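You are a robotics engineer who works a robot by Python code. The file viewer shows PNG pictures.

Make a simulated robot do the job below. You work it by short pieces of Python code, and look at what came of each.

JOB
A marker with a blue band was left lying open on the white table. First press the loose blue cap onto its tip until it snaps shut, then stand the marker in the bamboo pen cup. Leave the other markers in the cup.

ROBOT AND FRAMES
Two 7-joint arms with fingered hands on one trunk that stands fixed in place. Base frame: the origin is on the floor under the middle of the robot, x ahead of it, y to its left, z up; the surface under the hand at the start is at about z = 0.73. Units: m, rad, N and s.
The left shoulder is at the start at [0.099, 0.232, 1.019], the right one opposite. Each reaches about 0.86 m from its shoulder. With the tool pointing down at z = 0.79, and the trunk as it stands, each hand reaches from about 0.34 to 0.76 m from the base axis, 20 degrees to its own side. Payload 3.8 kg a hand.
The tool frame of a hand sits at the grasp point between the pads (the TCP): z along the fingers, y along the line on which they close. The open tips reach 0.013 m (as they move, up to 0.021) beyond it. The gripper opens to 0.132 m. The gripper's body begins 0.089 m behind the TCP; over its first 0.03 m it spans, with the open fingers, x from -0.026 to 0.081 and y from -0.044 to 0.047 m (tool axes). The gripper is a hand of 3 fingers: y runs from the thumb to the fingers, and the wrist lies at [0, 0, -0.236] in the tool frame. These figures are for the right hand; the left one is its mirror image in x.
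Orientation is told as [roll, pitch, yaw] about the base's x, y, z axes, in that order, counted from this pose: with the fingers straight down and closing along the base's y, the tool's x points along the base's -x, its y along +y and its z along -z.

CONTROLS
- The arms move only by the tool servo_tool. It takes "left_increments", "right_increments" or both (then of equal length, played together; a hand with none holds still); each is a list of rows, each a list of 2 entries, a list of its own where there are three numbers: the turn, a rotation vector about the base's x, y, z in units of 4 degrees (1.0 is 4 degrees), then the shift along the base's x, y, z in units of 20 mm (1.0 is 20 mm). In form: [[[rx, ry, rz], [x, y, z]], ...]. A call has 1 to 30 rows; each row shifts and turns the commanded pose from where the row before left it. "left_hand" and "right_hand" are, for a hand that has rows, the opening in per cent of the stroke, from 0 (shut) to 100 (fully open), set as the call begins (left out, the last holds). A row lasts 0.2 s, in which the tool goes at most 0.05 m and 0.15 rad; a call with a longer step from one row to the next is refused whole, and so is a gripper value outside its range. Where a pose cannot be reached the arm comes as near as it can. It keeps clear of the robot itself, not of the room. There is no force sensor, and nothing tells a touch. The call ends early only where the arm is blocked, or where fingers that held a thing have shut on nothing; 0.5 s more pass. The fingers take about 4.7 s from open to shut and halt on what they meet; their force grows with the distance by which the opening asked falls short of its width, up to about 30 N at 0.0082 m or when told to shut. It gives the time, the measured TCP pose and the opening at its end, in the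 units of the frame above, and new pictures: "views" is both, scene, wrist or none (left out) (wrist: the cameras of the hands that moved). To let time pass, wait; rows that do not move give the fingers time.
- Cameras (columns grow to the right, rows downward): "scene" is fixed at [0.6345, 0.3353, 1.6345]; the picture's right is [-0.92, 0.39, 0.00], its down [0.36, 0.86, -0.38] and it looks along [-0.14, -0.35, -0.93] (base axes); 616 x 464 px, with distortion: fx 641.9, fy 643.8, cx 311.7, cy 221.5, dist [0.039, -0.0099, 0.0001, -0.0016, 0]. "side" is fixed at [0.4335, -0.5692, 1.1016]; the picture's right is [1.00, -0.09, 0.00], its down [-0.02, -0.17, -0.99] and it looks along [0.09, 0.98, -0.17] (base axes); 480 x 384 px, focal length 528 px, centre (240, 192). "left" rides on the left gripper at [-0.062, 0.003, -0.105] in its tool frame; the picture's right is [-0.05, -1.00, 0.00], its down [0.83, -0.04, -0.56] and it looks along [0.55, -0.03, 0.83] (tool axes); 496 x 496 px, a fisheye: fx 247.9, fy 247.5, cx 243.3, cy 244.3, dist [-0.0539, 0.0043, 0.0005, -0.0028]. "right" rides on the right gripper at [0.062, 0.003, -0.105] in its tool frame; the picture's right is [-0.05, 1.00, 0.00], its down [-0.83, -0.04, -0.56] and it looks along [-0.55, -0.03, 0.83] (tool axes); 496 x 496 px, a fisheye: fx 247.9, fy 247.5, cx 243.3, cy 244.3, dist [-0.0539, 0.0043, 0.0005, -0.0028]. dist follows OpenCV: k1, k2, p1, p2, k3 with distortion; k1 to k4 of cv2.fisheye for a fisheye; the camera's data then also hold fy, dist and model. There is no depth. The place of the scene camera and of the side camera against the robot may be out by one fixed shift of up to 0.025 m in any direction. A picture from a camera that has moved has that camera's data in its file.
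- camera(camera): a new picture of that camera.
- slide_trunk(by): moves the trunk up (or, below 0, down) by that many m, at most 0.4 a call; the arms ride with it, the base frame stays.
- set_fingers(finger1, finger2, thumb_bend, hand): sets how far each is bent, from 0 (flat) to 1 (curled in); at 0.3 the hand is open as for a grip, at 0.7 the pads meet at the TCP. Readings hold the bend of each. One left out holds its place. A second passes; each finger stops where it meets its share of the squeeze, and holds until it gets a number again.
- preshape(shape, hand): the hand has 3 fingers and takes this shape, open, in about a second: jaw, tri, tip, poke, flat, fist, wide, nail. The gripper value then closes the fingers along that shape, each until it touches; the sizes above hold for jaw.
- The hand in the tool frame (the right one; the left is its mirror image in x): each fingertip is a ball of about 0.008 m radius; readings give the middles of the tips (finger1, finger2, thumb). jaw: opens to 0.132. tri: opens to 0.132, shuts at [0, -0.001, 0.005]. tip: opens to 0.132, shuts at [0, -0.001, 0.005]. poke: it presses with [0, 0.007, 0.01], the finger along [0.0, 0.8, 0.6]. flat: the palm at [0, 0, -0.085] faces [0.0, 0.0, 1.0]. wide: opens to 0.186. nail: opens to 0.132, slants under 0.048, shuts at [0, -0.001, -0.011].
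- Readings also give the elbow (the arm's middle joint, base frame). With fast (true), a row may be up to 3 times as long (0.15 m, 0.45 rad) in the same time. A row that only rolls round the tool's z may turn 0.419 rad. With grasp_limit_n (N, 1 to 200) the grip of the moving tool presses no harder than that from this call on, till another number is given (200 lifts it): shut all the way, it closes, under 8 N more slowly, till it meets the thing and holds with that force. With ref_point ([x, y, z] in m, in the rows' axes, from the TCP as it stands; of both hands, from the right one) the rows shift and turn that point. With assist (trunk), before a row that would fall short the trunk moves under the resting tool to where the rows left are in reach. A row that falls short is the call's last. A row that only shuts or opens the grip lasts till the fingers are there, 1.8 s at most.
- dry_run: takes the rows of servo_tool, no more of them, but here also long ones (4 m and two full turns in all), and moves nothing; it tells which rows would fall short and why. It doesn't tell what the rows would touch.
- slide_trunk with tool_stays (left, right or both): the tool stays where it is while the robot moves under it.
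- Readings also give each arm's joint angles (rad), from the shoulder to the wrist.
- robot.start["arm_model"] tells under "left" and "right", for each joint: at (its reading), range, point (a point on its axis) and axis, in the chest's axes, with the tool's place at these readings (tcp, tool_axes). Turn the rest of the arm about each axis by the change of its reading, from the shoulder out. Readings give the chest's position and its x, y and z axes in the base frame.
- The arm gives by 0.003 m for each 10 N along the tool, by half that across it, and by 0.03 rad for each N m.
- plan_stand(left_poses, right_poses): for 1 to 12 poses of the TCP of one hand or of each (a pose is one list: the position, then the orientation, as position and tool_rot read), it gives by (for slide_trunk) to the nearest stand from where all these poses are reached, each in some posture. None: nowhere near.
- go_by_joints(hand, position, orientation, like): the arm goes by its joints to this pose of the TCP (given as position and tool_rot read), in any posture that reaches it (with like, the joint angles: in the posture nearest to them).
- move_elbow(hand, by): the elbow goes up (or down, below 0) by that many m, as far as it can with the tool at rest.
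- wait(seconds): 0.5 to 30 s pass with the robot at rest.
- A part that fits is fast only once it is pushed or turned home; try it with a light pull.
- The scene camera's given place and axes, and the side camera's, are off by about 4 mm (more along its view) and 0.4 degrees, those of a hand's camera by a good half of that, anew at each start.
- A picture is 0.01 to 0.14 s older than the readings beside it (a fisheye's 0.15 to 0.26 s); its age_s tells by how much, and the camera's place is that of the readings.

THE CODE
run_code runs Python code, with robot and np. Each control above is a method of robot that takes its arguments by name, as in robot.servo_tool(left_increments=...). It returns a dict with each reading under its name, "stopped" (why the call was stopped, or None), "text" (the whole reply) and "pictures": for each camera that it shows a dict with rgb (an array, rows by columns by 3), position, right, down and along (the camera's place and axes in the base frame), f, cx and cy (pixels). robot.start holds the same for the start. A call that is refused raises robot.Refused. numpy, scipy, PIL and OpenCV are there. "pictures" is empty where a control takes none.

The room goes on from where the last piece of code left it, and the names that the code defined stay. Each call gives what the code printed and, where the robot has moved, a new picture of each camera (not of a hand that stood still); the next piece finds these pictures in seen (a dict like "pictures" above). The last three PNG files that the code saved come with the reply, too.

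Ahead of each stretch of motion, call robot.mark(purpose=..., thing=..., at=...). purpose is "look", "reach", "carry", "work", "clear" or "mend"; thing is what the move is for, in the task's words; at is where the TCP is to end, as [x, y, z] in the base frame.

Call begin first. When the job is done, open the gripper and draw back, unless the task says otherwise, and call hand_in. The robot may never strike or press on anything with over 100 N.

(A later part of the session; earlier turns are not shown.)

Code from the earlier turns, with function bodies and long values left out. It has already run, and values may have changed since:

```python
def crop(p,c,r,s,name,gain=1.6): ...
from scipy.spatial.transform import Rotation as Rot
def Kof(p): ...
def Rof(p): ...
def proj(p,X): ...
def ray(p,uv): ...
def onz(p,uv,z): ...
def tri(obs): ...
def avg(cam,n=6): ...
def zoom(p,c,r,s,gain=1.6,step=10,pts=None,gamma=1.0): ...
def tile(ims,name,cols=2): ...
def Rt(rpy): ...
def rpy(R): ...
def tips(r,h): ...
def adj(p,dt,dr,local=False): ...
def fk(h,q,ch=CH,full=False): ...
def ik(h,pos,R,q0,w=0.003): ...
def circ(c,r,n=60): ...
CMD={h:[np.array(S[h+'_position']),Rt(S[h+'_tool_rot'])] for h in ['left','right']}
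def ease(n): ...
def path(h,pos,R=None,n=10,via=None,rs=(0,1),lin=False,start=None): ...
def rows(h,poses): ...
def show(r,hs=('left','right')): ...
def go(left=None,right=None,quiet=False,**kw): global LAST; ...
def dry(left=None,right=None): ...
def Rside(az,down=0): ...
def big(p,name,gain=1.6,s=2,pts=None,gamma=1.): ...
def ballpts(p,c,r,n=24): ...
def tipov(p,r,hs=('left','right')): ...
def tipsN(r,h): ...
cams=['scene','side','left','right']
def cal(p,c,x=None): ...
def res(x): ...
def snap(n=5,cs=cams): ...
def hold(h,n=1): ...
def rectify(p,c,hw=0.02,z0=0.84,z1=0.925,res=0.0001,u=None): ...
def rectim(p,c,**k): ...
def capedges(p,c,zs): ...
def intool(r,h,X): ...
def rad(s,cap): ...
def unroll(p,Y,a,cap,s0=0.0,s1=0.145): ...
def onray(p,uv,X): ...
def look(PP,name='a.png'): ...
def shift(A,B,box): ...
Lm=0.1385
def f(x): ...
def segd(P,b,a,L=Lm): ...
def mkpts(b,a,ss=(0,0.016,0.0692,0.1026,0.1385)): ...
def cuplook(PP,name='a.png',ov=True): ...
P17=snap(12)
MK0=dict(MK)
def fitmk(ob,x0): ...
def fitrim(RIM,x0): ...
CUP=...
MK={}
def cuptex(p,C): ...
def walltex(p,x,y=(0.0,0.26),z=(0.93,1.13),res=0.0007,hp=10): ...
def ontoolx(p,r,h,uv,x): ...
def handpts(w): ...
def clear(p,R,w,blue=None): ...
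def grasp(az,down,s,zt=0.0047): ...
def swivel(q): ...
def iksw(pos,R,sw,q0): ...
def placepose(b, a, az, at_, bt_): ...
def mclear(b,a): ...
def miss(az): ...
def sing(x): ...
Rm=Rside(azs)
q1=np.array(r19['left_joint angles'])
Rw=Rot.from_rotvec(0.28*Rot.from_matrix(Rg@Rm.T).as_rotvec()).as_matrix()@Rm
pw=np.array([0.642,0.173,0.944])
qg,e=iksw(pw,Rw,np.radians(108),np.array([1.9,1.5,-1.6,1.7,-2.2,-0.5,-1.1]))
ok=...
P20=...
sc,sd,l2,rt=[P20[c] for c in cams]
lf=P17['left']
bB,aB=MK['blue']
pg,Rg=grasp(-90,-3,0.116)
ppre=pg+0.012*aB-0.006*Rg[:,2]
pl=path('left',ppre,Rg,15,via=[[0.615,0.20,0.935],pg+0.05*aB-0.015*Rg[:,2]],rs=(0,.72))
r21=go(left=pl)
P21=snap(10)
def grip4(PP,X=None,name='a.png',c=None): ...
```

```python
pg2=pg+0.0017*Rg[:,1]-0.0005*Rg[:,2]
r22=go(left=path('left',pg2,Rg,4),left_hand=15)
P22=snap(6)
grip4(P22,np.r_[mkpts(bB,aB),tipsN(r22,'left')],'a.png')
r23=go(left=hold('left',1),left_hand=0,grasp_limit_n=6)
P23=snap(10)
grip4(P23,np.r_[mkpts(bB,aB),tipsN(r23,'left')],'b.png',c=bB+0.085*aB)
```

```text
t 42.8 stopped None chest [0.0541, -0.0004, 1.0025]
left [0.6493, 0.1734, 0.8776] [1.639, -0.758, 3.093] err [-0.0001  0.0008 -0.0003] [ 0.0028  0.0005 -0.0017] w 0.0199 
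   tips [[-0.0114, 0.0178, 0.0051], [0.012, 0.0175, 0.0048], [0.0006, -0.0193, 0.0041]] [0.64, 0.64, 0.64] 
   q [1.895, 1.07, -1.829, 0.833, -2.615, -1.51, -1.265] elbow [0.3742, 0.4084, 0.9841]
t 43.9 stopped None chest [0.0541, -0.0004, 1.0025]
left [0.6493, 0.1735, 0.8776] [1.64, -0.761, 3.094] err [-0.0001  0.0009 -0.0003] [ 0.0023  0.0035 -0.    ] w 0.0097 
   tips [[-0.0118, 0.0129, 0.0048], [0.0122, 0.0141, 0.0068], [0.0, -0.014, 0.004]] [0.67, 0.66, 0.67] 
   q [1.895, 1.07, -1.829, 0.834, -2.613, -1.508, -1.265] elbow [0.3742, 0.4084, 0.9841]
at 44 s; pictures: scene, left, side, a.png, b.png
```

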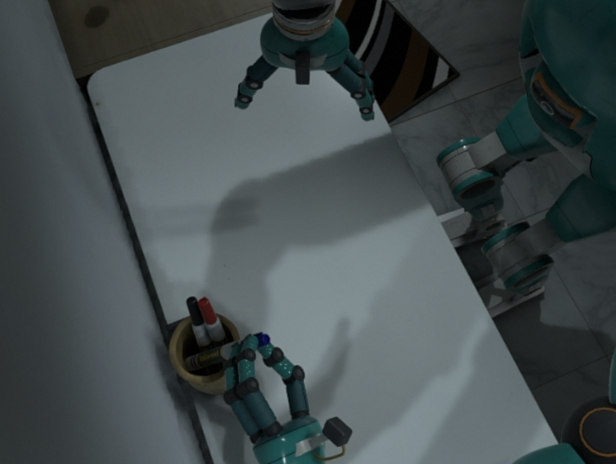

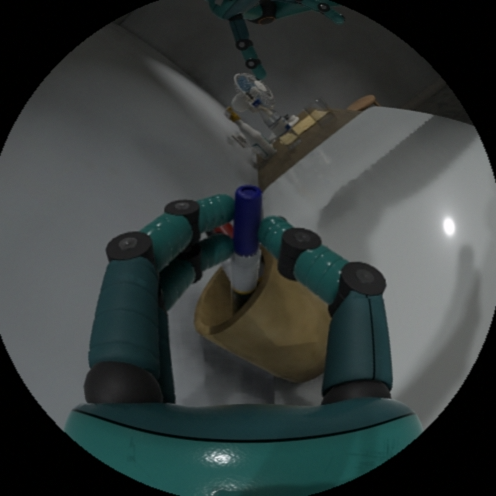

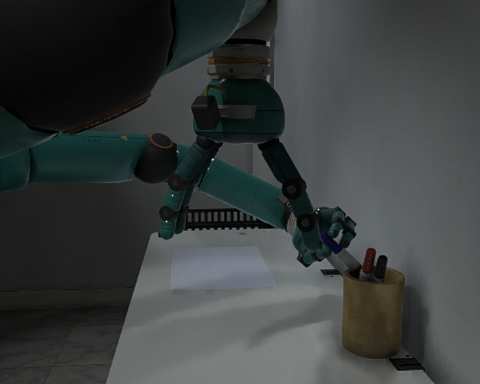

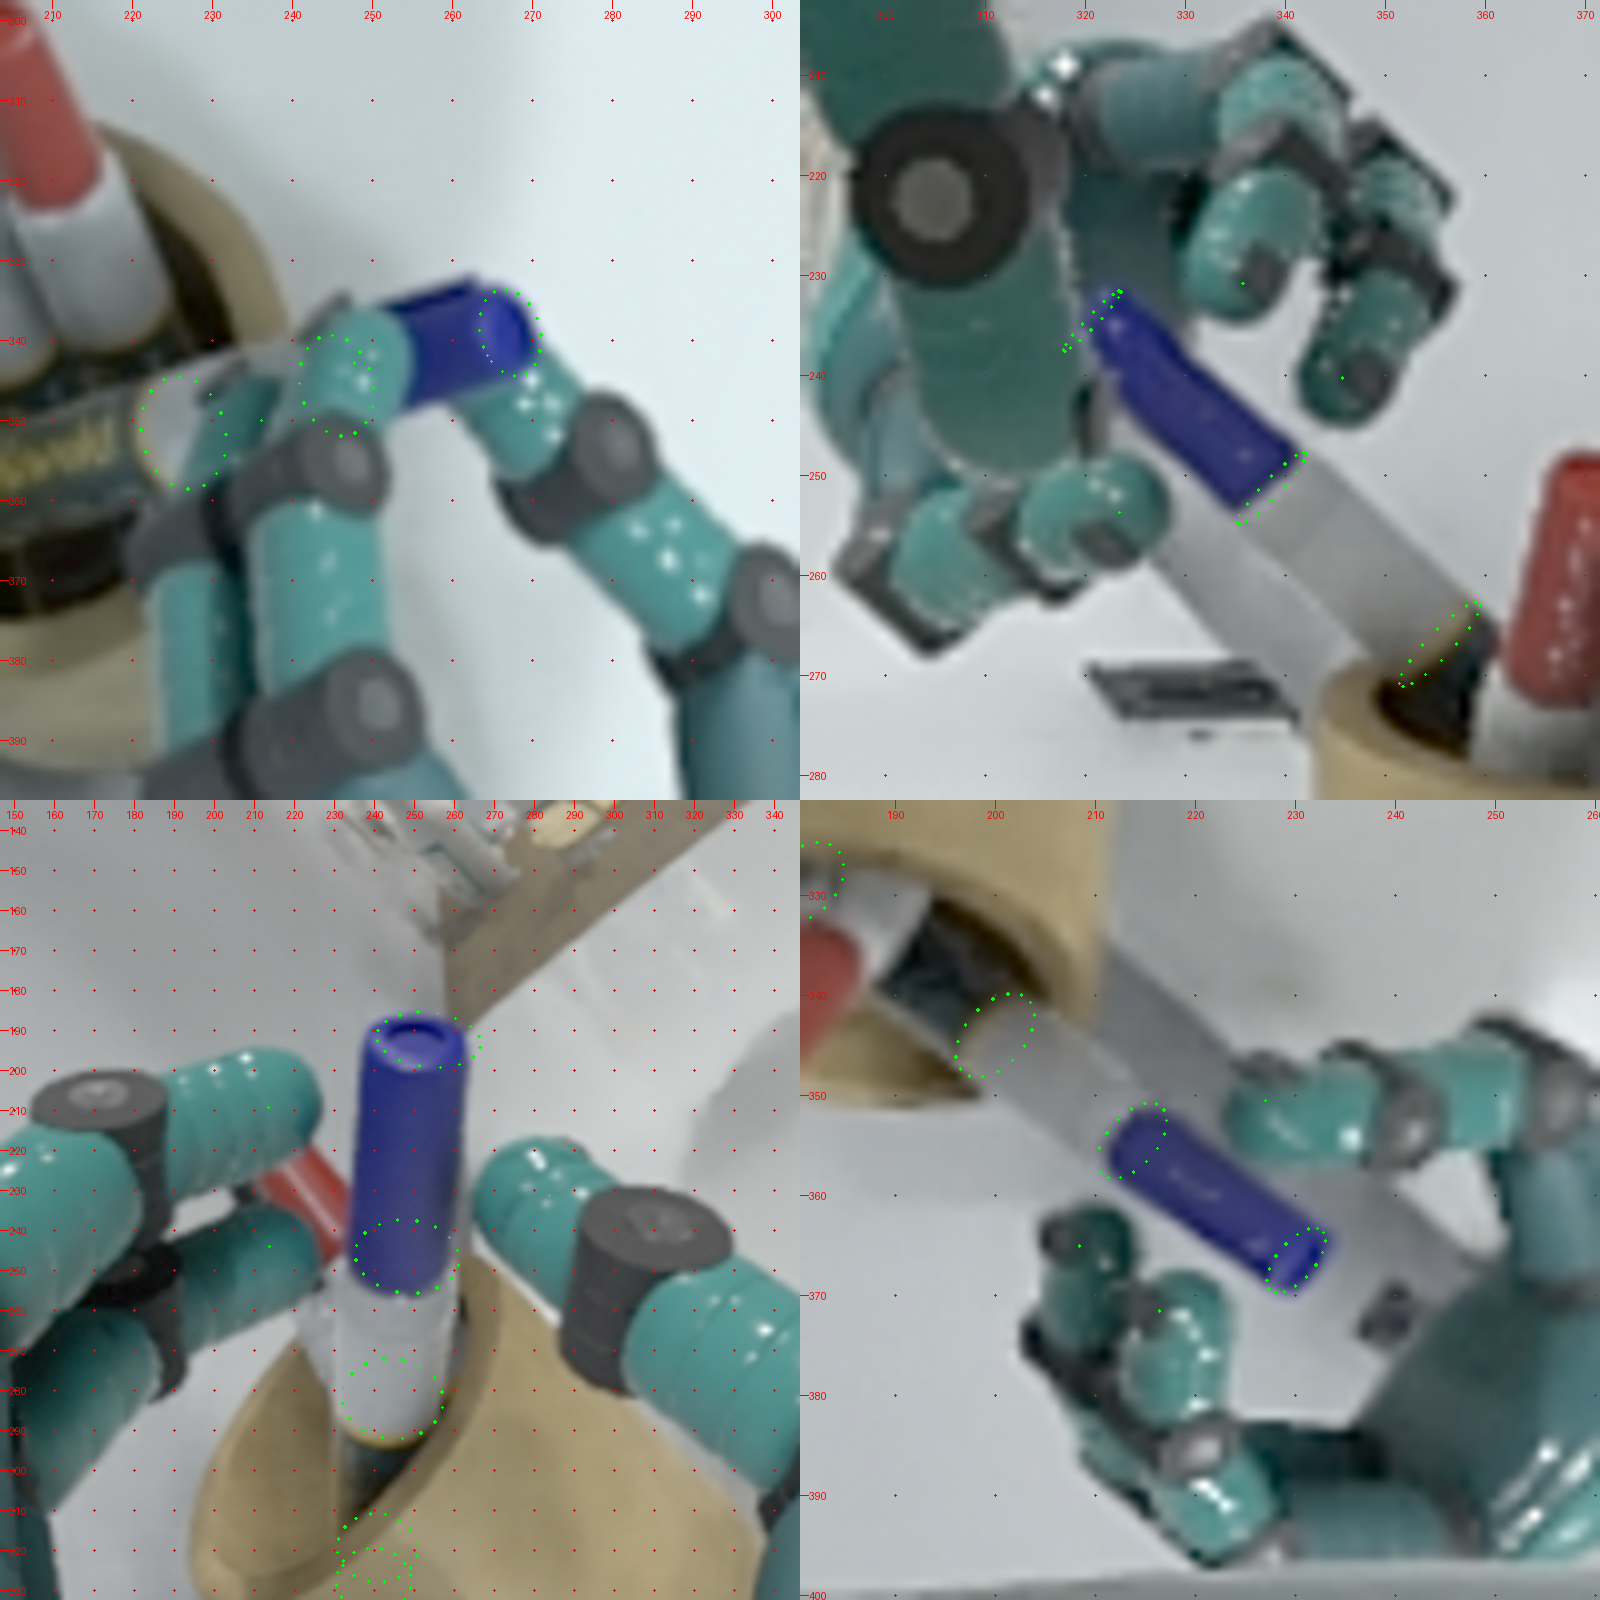

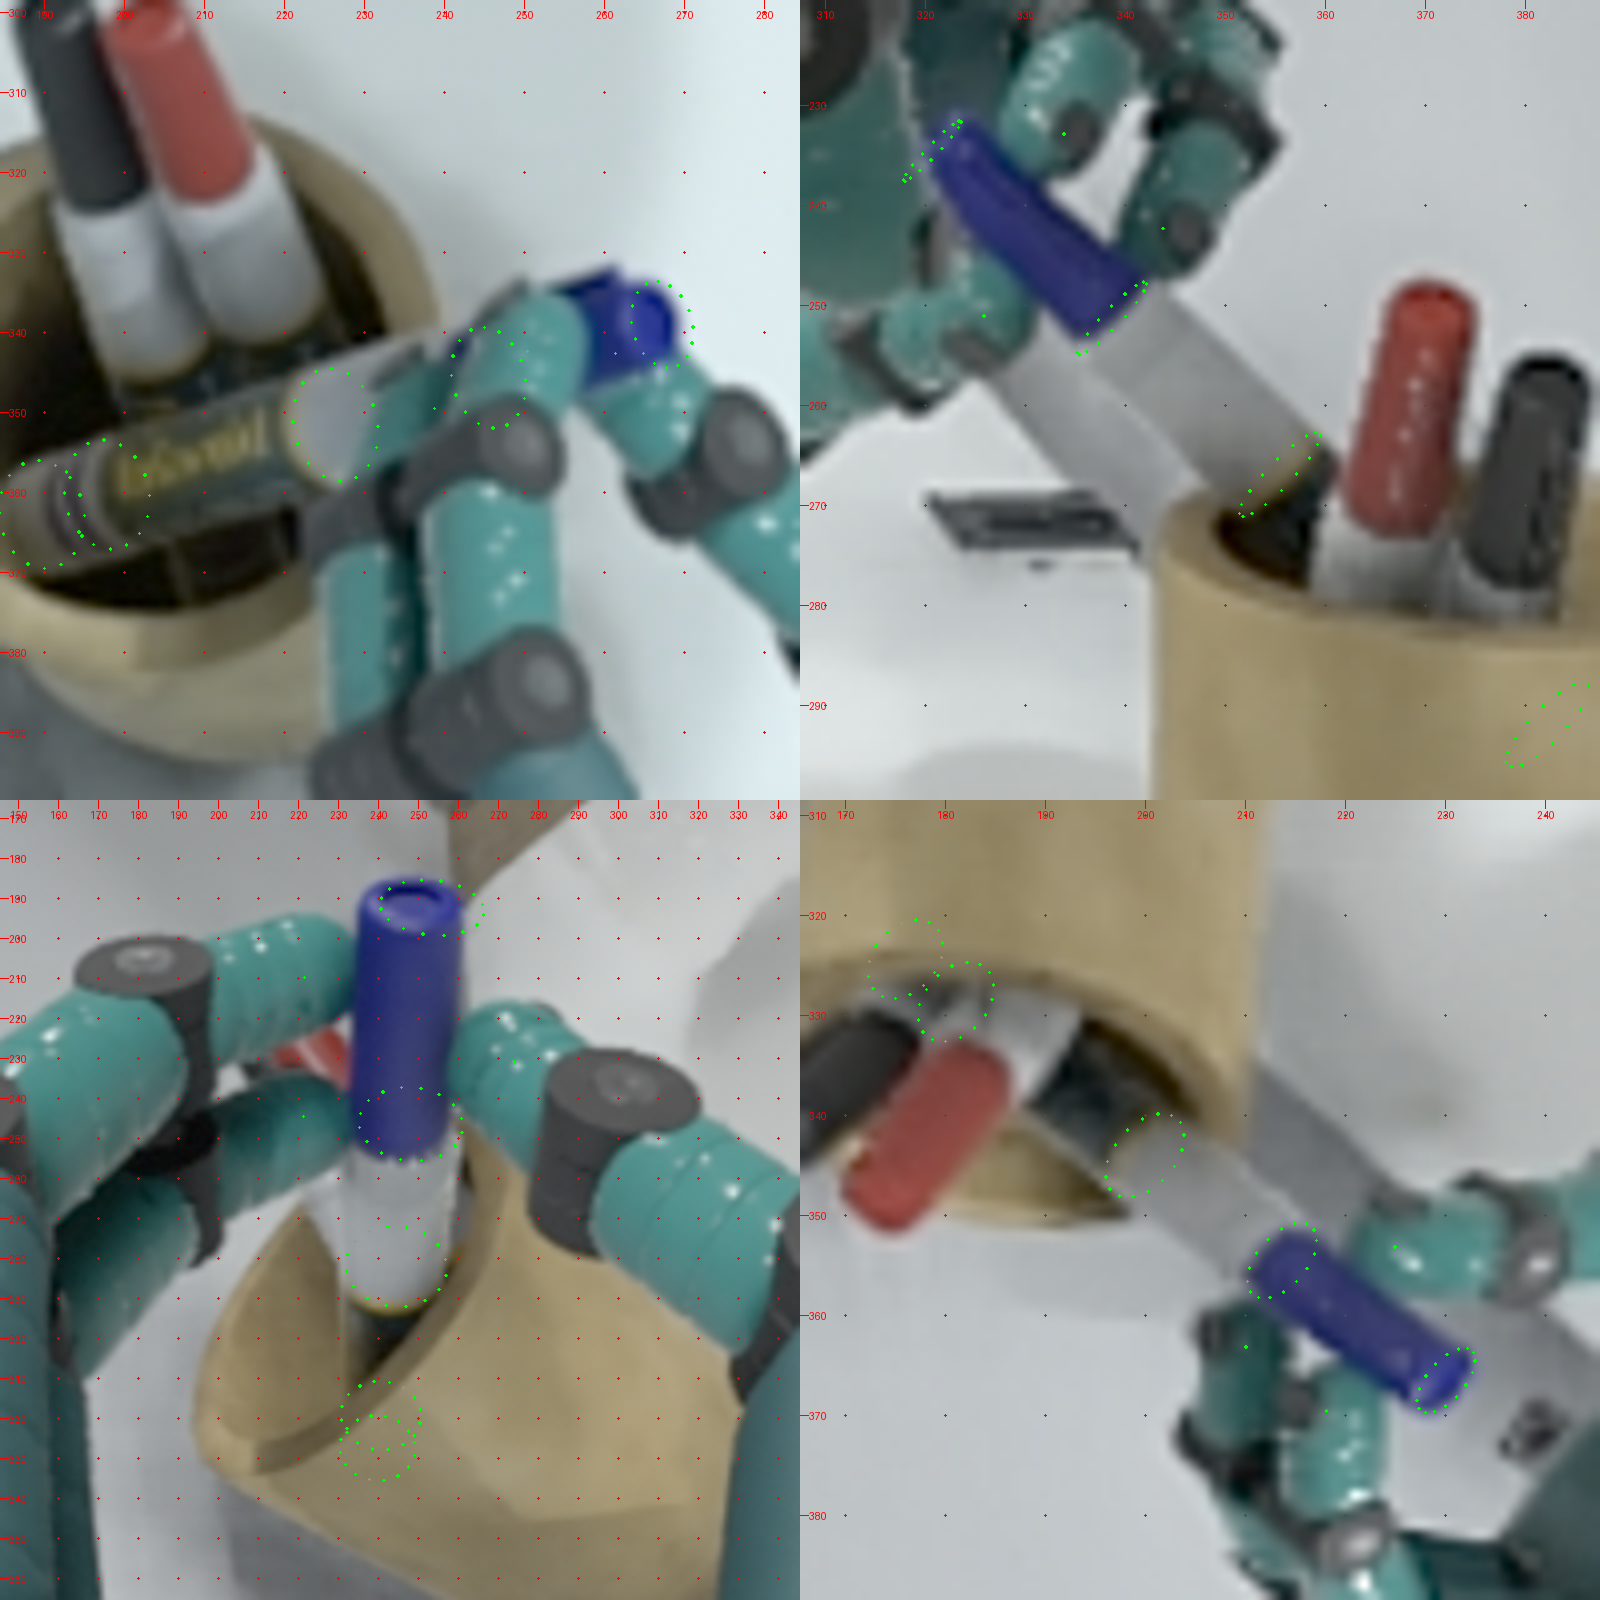

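```python
sc,sd,lf,rt=[P23[c] for c in cams]
bB,aB=fitmk([(Lm,sc,(265.5,338.8)),(Lm,lf,(248.2,192)),(Lm,rt,(230.8,367.5)),(Lm,sd,(321.2,234)),(0.1026,sd,(338,250.3)),(0.1026,lf,(245.5,246)),(0.1026,rt,(214,354.8)),(0.0692,sc,(224.8,351.5)),(0.0692,sd,(355,267.3)),(0.0692,lf,(243,282.5)),(0.016,sc,(196.5,360.3))],[0.73,0.15,0.795,-1,0])
p,R=CMD['left'];at=R.T@aB;bt=R.T@(bB-p);print(at,bt,bt+0.116*at)
nf=np.array([0.980,-0.199,0]);yf=np.array([0.199,0.980,0]);c0=np.r_[CUP[:2],0]
bF=c0+0.0230*nf-0.008*yf+[0,0,0.761];aF=c0+0.0228*nf+0.006*yf+[0,0,0.84]-bF;aF/=np.linalg.norm(aF)
for az in (-50,-55,-60):
    pF,RF=placepose(bF,aF,az,at,bt);print(az,pF,pF-0.236*RF[:,2],mclear(bF,aF),clear(pF,RF,0.022))
pF,RF=placepose(bF,aF,-54,at,bt)
bW=bF+aF*0.052
bp=path('left',bW,RF,20,via=[bB+[-0.008,-0.001,0.008]],start=(bB,R))
pl=[(b-Rb@bt,Rb) for b,Rb in bp]
for (b,Rb),(a,_) in zip(bp,pl):
    am=Rb@at;ring=mkpts(b,am,(0,));print(a,'edge',round(1000*(CUP[3]-np.hypot(*(ring[:,:2]-CUP[:2]).T).max()),1),{k:float(v) for k,v in mclear(b,am).items()},clear(a,Rb,0.012))
dry(pl+path('left',pF,RF,5,start=pl[-1]))
```

```text
butt [0.7314 0.142  0.8005] axis [-0.7114  0.22    0.6674] tilt 48.1 top [0.6329 0.1725 0.8929] 
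  res mm [ 1.4  0.7  1.3 -0.1 -1.5 -0.3 -0.  -0.2  1.7  0.6  0.4  0.  -1.   0.7  1.4  0.2  1.3 -1.4  0.  -0.6  1.2 -0.1]
[-0.9828  0.0026 -0.1848] [ 0.1138 -0.0008  0.0265] [-0.0002 -0.0005  0.005 ]
-50 [0.725  0.1511 0.8754] [0.5755 0.3329 0.8929] {'wall': np.float64(1.9), 'red': np.float64(21.0), 'black': np.float64(2.4)} {'cup': (11.9, 'f20'), 'wall': (11.3, 'f11'), 'red': (15.6, 'th1'), 'black': (22.9, 'th0')}
-55 [0.7253 0.1513 0.8753] [0.5918 0.3453 0.8902] {'wall': np.float64(1.9), 'red': np.float64(21.0), 'black': np.float64(2.4)} {'cup': (12.1, 'f20'), 'wall': (8.6, 'f11'), 'red': (17.9, 'th1'), 'black': (24.1, 'th0')}
-60 [0.7257 0.1515 0.8753] [0.6091 0.3563 0.8877] {'wall': np.float64(1.9), 'red': np.float64(21.0), 'black': np.float64(2.4)} {'cup': (12.4, 'f20'), 'wall': (6.0, 'f11'), 'red': (20.2, 'th0'), 'black': (25.0, 'th0')}
[0.6496 0.1724 0.8784] edge 0.1 {'wall': -2.1, 'red': 9.9, 'black': 2.4} {'cup': (30.0, 'th0'), 'wall': (64.8, 'f22'), 'red': (44.8, 'f20'), 'black': (58.5, 'f20')}
[0.6504 0.1717 0.88  ] edge 0.3 {'wall': -1.8, 'red': 10.1, 'black': 2.4} {'cup': (30.7, 'th0'), 'wall': (64.2, 'f22'), 'red': (44.7, 'f20'), 'black': (58.3, 'f20')}
[0.6517 0.1707 0.8826] edge 0.7 {'wall': -1.4, 'red': 10.3, 'black': 2.6} {'cup': (32.1, 'th0'), 'wall': (63.1, 'f22'), 'red': (44.4, 'f20'), 'black': (57.9, 'f20')}
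[0.6536 0.1694 0.886 ] edge 1.2 {'wall': -0.8, 'red': 10.7, 'black': 2.7} {'cup': (33.9, 'th0'), 'wall': (61.6, 'f22'), 'red': (44.2, 'f20'), 'black': (57.5, 'f20')}
[0.6562 0.1679 0.8901] edge 1.7 {'wall': -0.1, 'red': 11.2, 'black': 2.9} {'cup': (36.3, 'th0'), 'wall': (59.6, 'f22'), 'red': (43.9, 'f20'), 'black': (57.1, 'f20')}
[0.6596 0.1662 0.8947] edge 2.2 {'wall': 0.7, 'red': 11.8, 'black': 3.1} {'cup': (39.1, 'th0'), 'wall': (57.1, 'f22'), 'red': (43.9, 'f20'), 'black': (56.6, 'f20')}
[0.6638 0.1645 0.8995] edge 2.7 {'wall': 1.4, 'red': 12.7, 'black': 3.4} {'cup': (42.4, 'th0'), 'wall': (54.2, 'f22'), 'red': (44.1, 'f20'), 'black': (56.3, 'f20')}
[0.6688 0.1629 0.9043] edge 3.2 {'wall': 2.1, 'red': 13.8, 'black': 3.6} {'cup': (46.0, 'th1'), 'wall': (50.9, 'f22'), 'red': (43.6, 'th0'), 'black': (56.3, 'f20')}
[0.6745 0.1615 0.909 ] edge 3.6 {'wall': 2.8, 'red': 15.1, 'black': 3.8} {'cup': (50.1, 'th1'), 'wall': (47.2, 'f22'), 'red': (41.7, 'th0'), 'black': (56.6, 'f20')}
[0.6807 0.1603 0.9132] edge 3.9 {'wall': 3.3, 'red': 16.5, 'black': 3.9} {'cup': (54.3, 'th1'), 'wall': (43.3, 'f22'), 'red': (40.3, 'th0'), 'black': (55.8, 'th0')}
[0.6873 0.1595 0.9169] edge 4.1 {'wall': 3.7, 'red': 17.8, 'black': 4.0} {'cup': (58.6, 'th1'), 'wall': (39.4, 'f22'), 'red': (40.0, 'th0'), 'black': (54.6, 'th0')}
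[0.694  0.159  0.9199] edge 4.2 {'wall': 4.0, 'red': 19.1, 'black': 3.9} {'cup': (62.9, 'f20'), 'wall': (35.5, 'f22'), 'red': (40.9, 'th0'), 'black': (54.3, 'th0')}
[0.7007 0.1587 0.9223] edge 4.2 {'wall': 4.1, 'red': 20.1, 'black': 3.8} {'cup': (63.8, 'f20'), 'wall': (31.7, 'f22'), 'red': (42.6, 'th0'), 'black': (54.7, 'th0')}
[0.707  0.1588 0.924 ] edge 4.2 {'wall': 4.1, 'red': 20.7, 'black': 3.8} {'cup': (64.2, 'f20'), 'wall': (28.3, 'f22'), 'red': (45.0, 'th0'), 'black': (55.6, 'th0')}
[0.7127 0.159  0.9252] edge 4.0 {'wall': 4.0, 'red': 21.0, 'black': 3.9} {'cup': (64.2, 'f20'), 'wall': (24.8, 'f11'), 'red': (47.1, 'th0'), 'black': (57.0, 'th0')}
[0.7176 0.1593 0.9259] edge 3.9 {'wall': 3.8, 'red': 21.2, 'black': 4.0} {'cup': (64.2, 'f20'), 'wall': (20.1, 'f11'), 'red': (49.0, 'th0'), 'black': (58.5, 'th0')}
[0.7216 0.1596 0.9263] edge 3.7 {'wall': 3.6, 'red': 21.3, 'black': 4.1} {'cup': (64.0, 'f20'), 'wall': (16.3, 'f11'), 'red': (50.5, 'th0'), 'black': (59.9, 'th0')}
[0.7245 0.1599 0.9265] edge 3.6 {'wall': 3.3, 'red': 21.4, 'black': 4.2} {'cup': (63.9, 'f20'), 'wall': (13.5, 'f11'), 'red': (51.6, 'th0'), 'black': (60.9, 'th0')}
[0.7263 0.1601 0.9265] edge 3.5 {'wall': 2.8, 'red': 21.5, 'black': 4.2} {'cup': (63.8, 'f20'), 'wall': (11.8, 'f11'), 'red': (52.3, 'th1'), 'black': (61.5, 'th0')}
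[0.7269 0.1602 0.9265] edge 3.4 {'wall': 2.7, 'red': 21.5, 'black': 4.3} {'cup': (63.7, 'f20'), 'wall': (11.2, 'f11'), 'red': (52.5, 'th1'), 'black': (61.8, 'th0')}
left_increments max step 0.08762705627275143 0.016068883707497345
every row is in reach
left fingertips at the last pose, as now bent (base frame): [[0.74, 0.155, 0.885], [0.738, 0.154, 0.861], [0.716, 0.14, 0.877]]
at 44 s; pictures: scene, side
```

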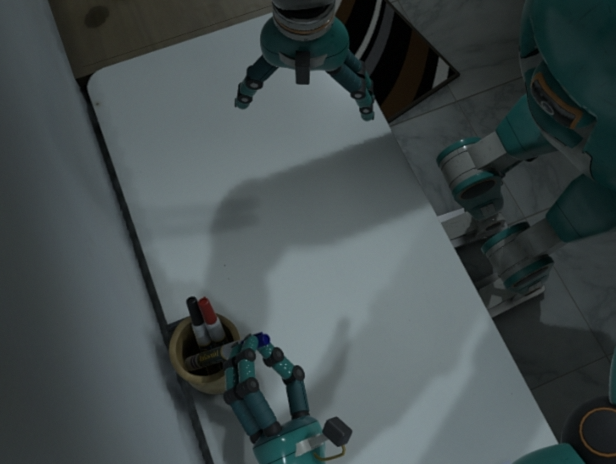

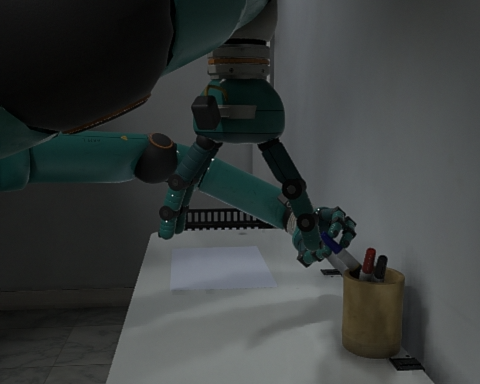

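```python
pF,RF=placepose(bF,aF,-50,at,bt)
bp=path('left',bW,RF,21,via=[bB+[-0.008,-0.001,0.008]],start=(bB,R))
pl=[(b-Rb@bt,Rb) for b,Rb in bp]
robot.mark(purpose='mend',thing='capped marker, stood upright in the bamboo pen cup',at=[float(a) for a in pF])
r24=go(left=pl)
P24=snap(12)
def cuplook(PP,name='a.png',ov=True):
    p,R=CMD['left'];X=np.r_[mkpts(p+R@bt,R@at,(0,0.0692,0.1385)),circ(CUP[:3],CUP[3])];c=np.r_[CUP[:2],0.87]+[0.012,0.005,0]
    tile([zoom(PP[cam],proj(PP[cam],c)[0],r_,s_,gain=g,gamma=.55,pts=proj(PP[cam],X) if ov else None) for cam,r_,s_,g in [('scene',57,7,2.2),('side',57,7,1.6),('left',100,4,2),('right',44,9,1.6)]],name)
cuplook(P24)
```

```text
t 48.4 stopped None chest [0.0541, -0.0004, 1.0023]
left [0.7271, 0.1604, 0.9264] [-1.027, -1.419, 0.153] err [ 0.0005  0.0004 -0.0002] [ 0.0055 -0.0004  0.0035] w 0.0091 
   tips [[-0.0118, 0.0129, 0.0048], [0.012, 0.013, 0.0064], [-0.0004, -0.0139, 0.0046]] [0.67, 0.67, 0.68] 
   q [2.136, 1.349, -1.873, 1.52, -2.117, -0.473, -0.728] elbow [0.3295, 0.458, 1.0638]
at 48 s; pictures: scene, left, side, a.png
```

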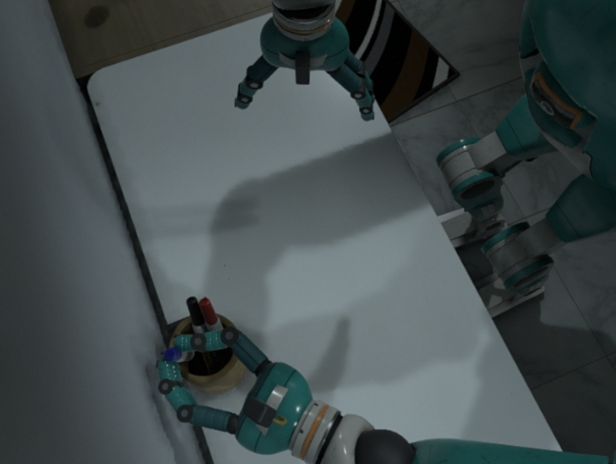

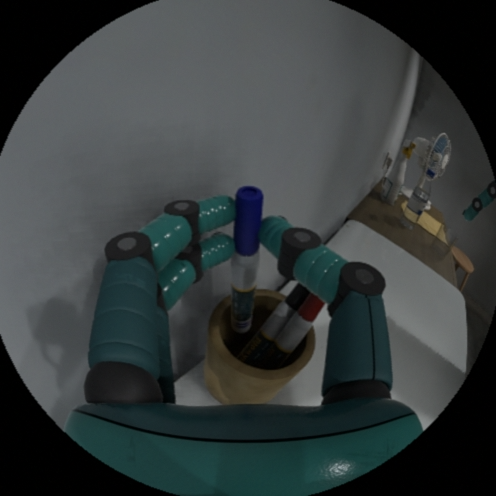

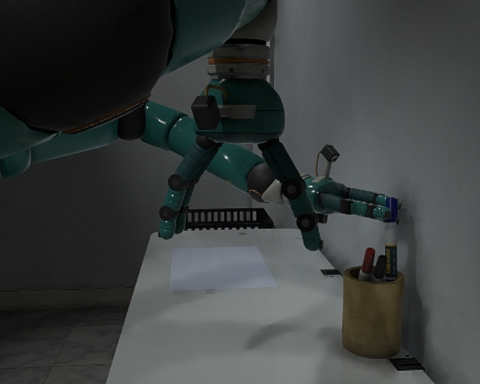

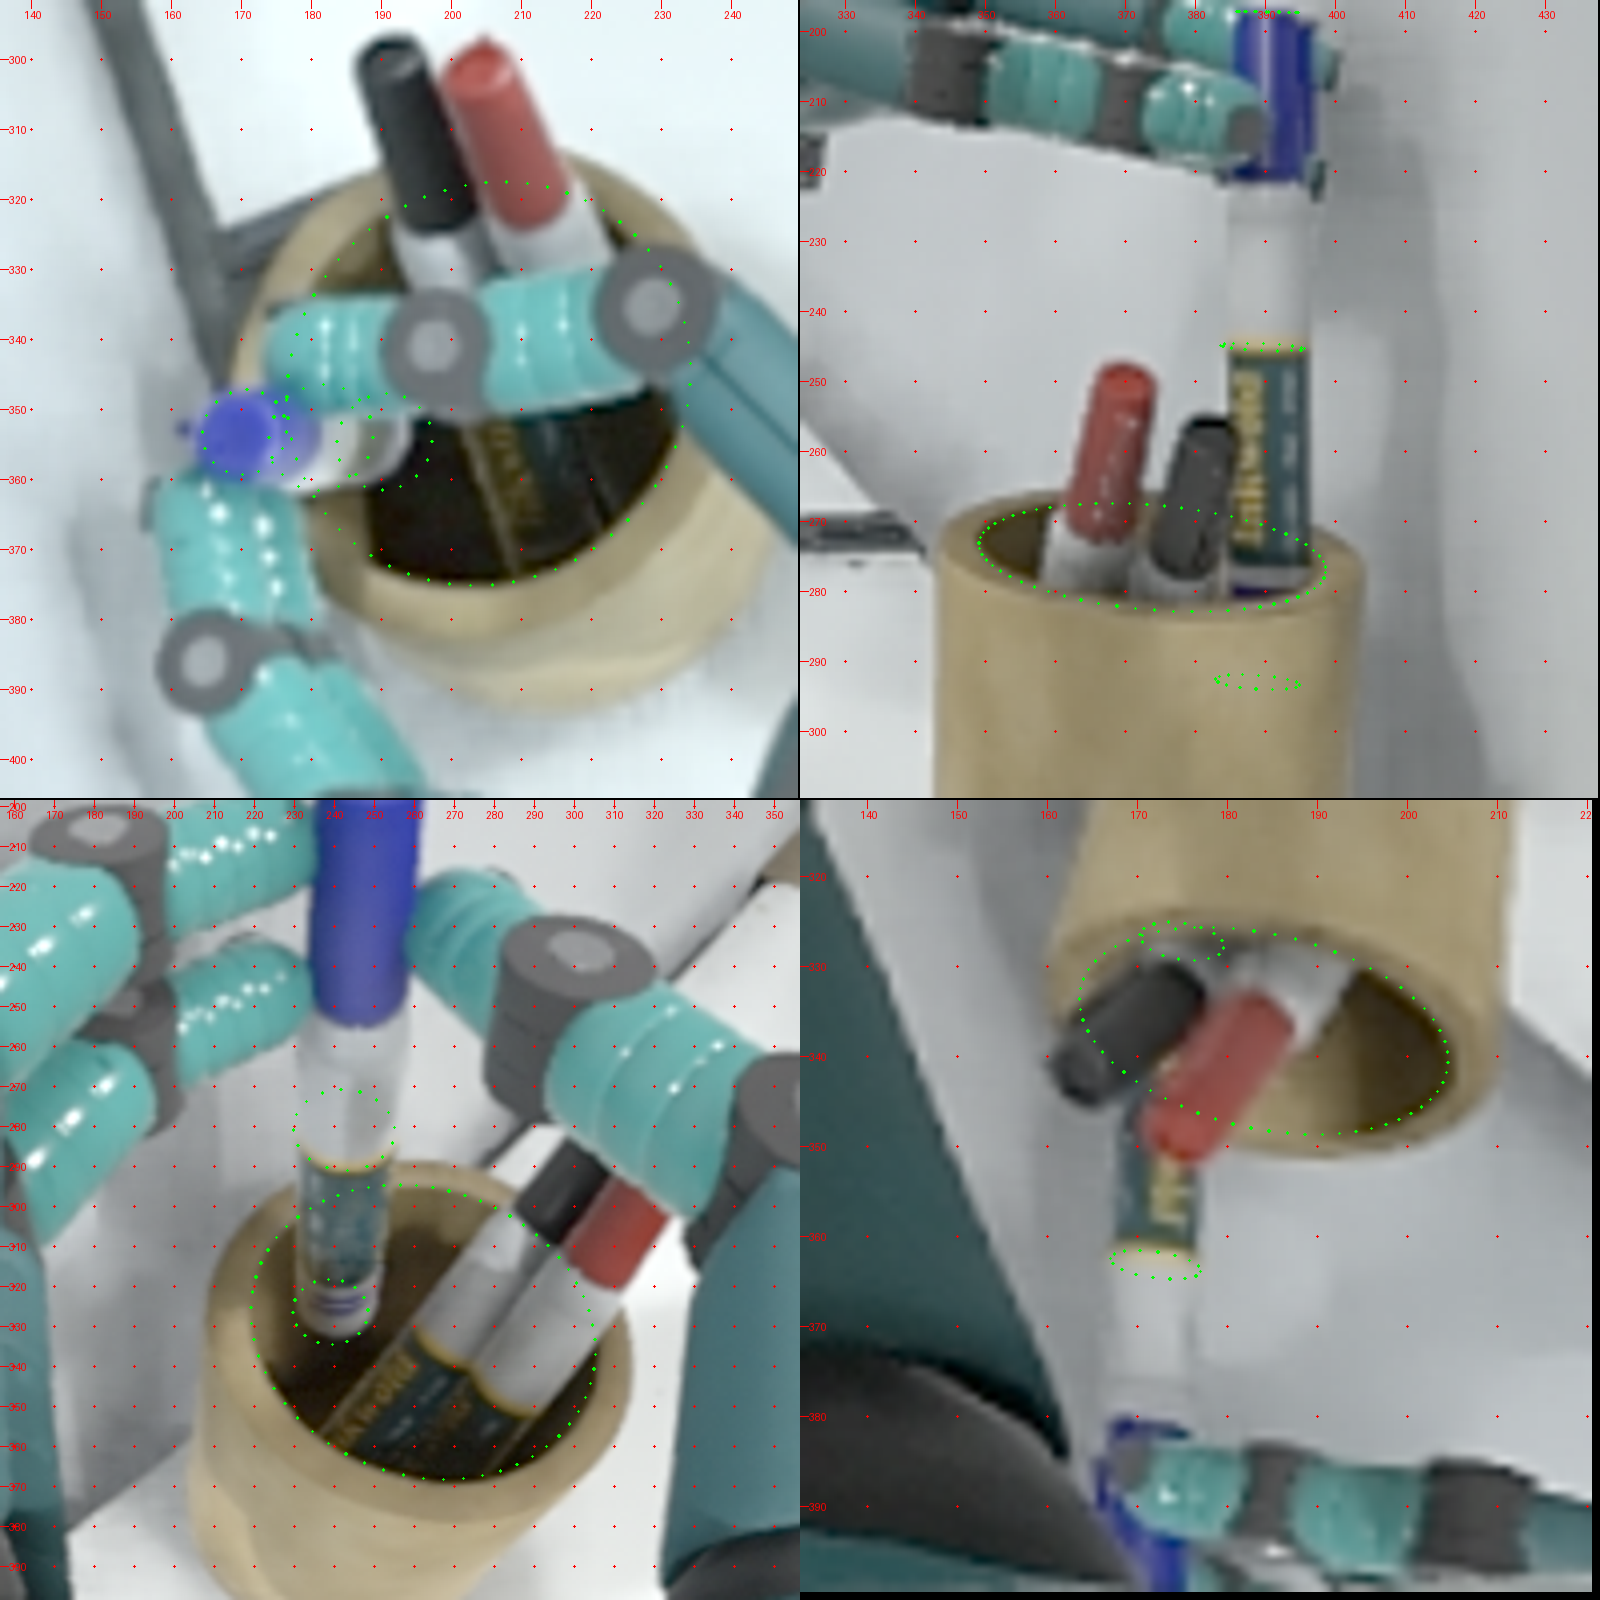

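```python
sc,sd,lf,rt=[P24[c] for c in cams]
bB,aB=fitmk([(Lm,sc,(169.4,353.5)),(Lm,sd,(390.7,197.5)),(0.1026,sd,(390.8,221)),(0.0692,sd,(390.5,245)),(0.025,sd,(390.3,275.3)),(0.0692,rt,(171.7,362.7)),(0.1026,lf,(245.8,246)),(0.0692,lf,(242.8,281)),(0.0,lf,(241,325)),(0.005,sc,(187.8,353.7))],[0.73,0.135,0.81,0,0.17])
p,R=CMD['left'];print(bB-bW,aB-aF);at2=R.T@aB;bt2=R.T@(bB-p);print(at2,bt2,bt2+0.116*at2)
X=np.concatenate([mkpts(*MK[k]) for k in MK0]+[mkpts(bB,aB,(0,))]+[mkpts(bF,aF,(0,0.03))])
tile([zoom(sc,(200,355),33,12,gain=4,gamma=.5,pts=proj(sc,X)),zoom(lf,(262,335),50,8,gain=4,gamma=.5,pts=proj(lf,X)),zoom(sc,(200,355),33,12,gain=4,gamma=.5),zoom(lf,(262,335),50,8,gain=4,gamma=.5)],'a.png')
print(shift(P20['side'],sd,(340,290,408,362)),shift(P20['scene'],sc,(184,294,218,322)))
```

```text
butt [0.7265 0.134  0.8126] axis [0.0308 0.1864 0.982 ] tilt 10.9 top [0.7308 0.1598 0.9486] 
  res mm [ 0.6  0.1 -0.1 -0.5 -0.6  1.5 -0.4  0.1 -0.4  0.7 -0.7  0.6 -0.6 -1.1 -0.1 -1.1 -1.  -0.5  1.2 -0.4]
[ 0.0008 -0.0019  0.0004] [-0.0015  0.0149 -0.0027]
[-0.9803  0.0113 -0.1971] [ 0.1134 -0.0015  0.0284] [-0.0003 -0.0002  0.0055]
(array([-0.1 , -0.11]), 0.983) (array([0.27, 0.07]), 0.984)
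at 48 s; pictures: a.png
```

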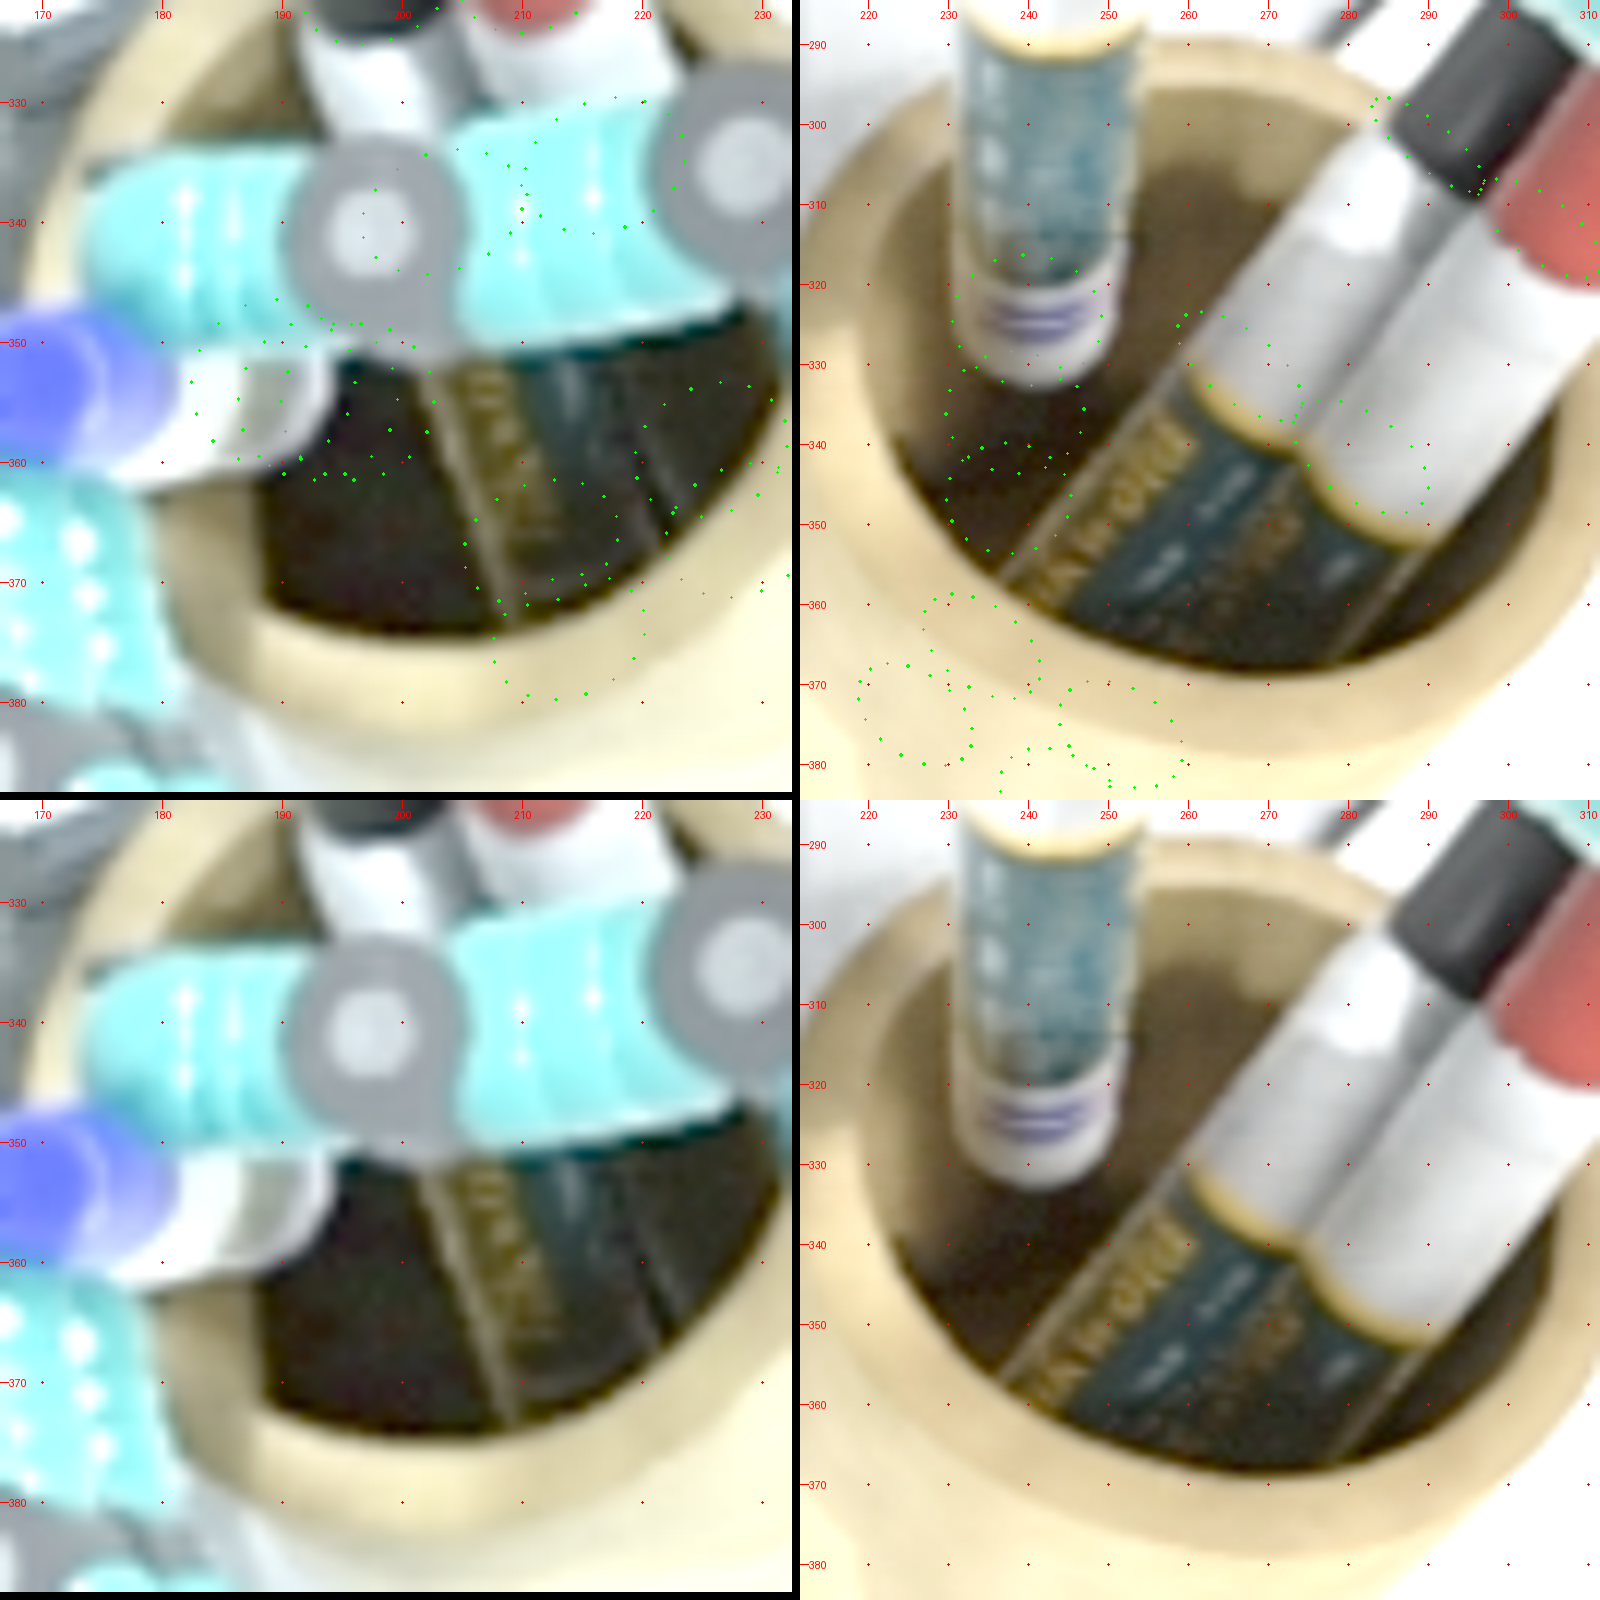

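```python
at,bt=at2,bt2
bF2=bF-0.0004*nf
pF,RF=placepose(bF2,aF,-50,at,bt)
p,R=CMD['left']
r25=go(left=path('left',pF+0.022*aF,RF,8,via=[pF+0.046*aF],rs=(0,.5)))
P25=snap(10);cuplook(P25)
print(shift(P24['left'],P25['left'],(236,183,262,203)),shift(P24['left'],P25['left'],(233,282,252,296)),shift(P24['side'],P25['side'],(340,290,408,362)))
```

```text
t 50.3 stopped None chest [0.0541, -0.0004, 1.0023]
left [0.7247, 0.1549, 0.8972] [-0.979, -1.424, 0.096] err [ 0.     -0.0002  0.0002] [-0.0019 -0.0056 -0.0037] w 0.0091 
   tips [[-0.0118, 0.0129, 0.0048], [0.012, 0.013, 0.0064], [-0.0004, -0.0139, 0.0046]] [0.67, 0.67, 0.68] 
   q [2.056, 1.319, -1.838, 1.508, -2.086, -0.492, -0.806] elbow [0.3355, 0.4586, 1.046]
(array([-0.88, -0.31]), 0.998) (array([1.34, 0.06]), 0.974) (array([-0.05, -0.07]), 0.995)
at 50 s; pictures: scene, left, side, a.png
```

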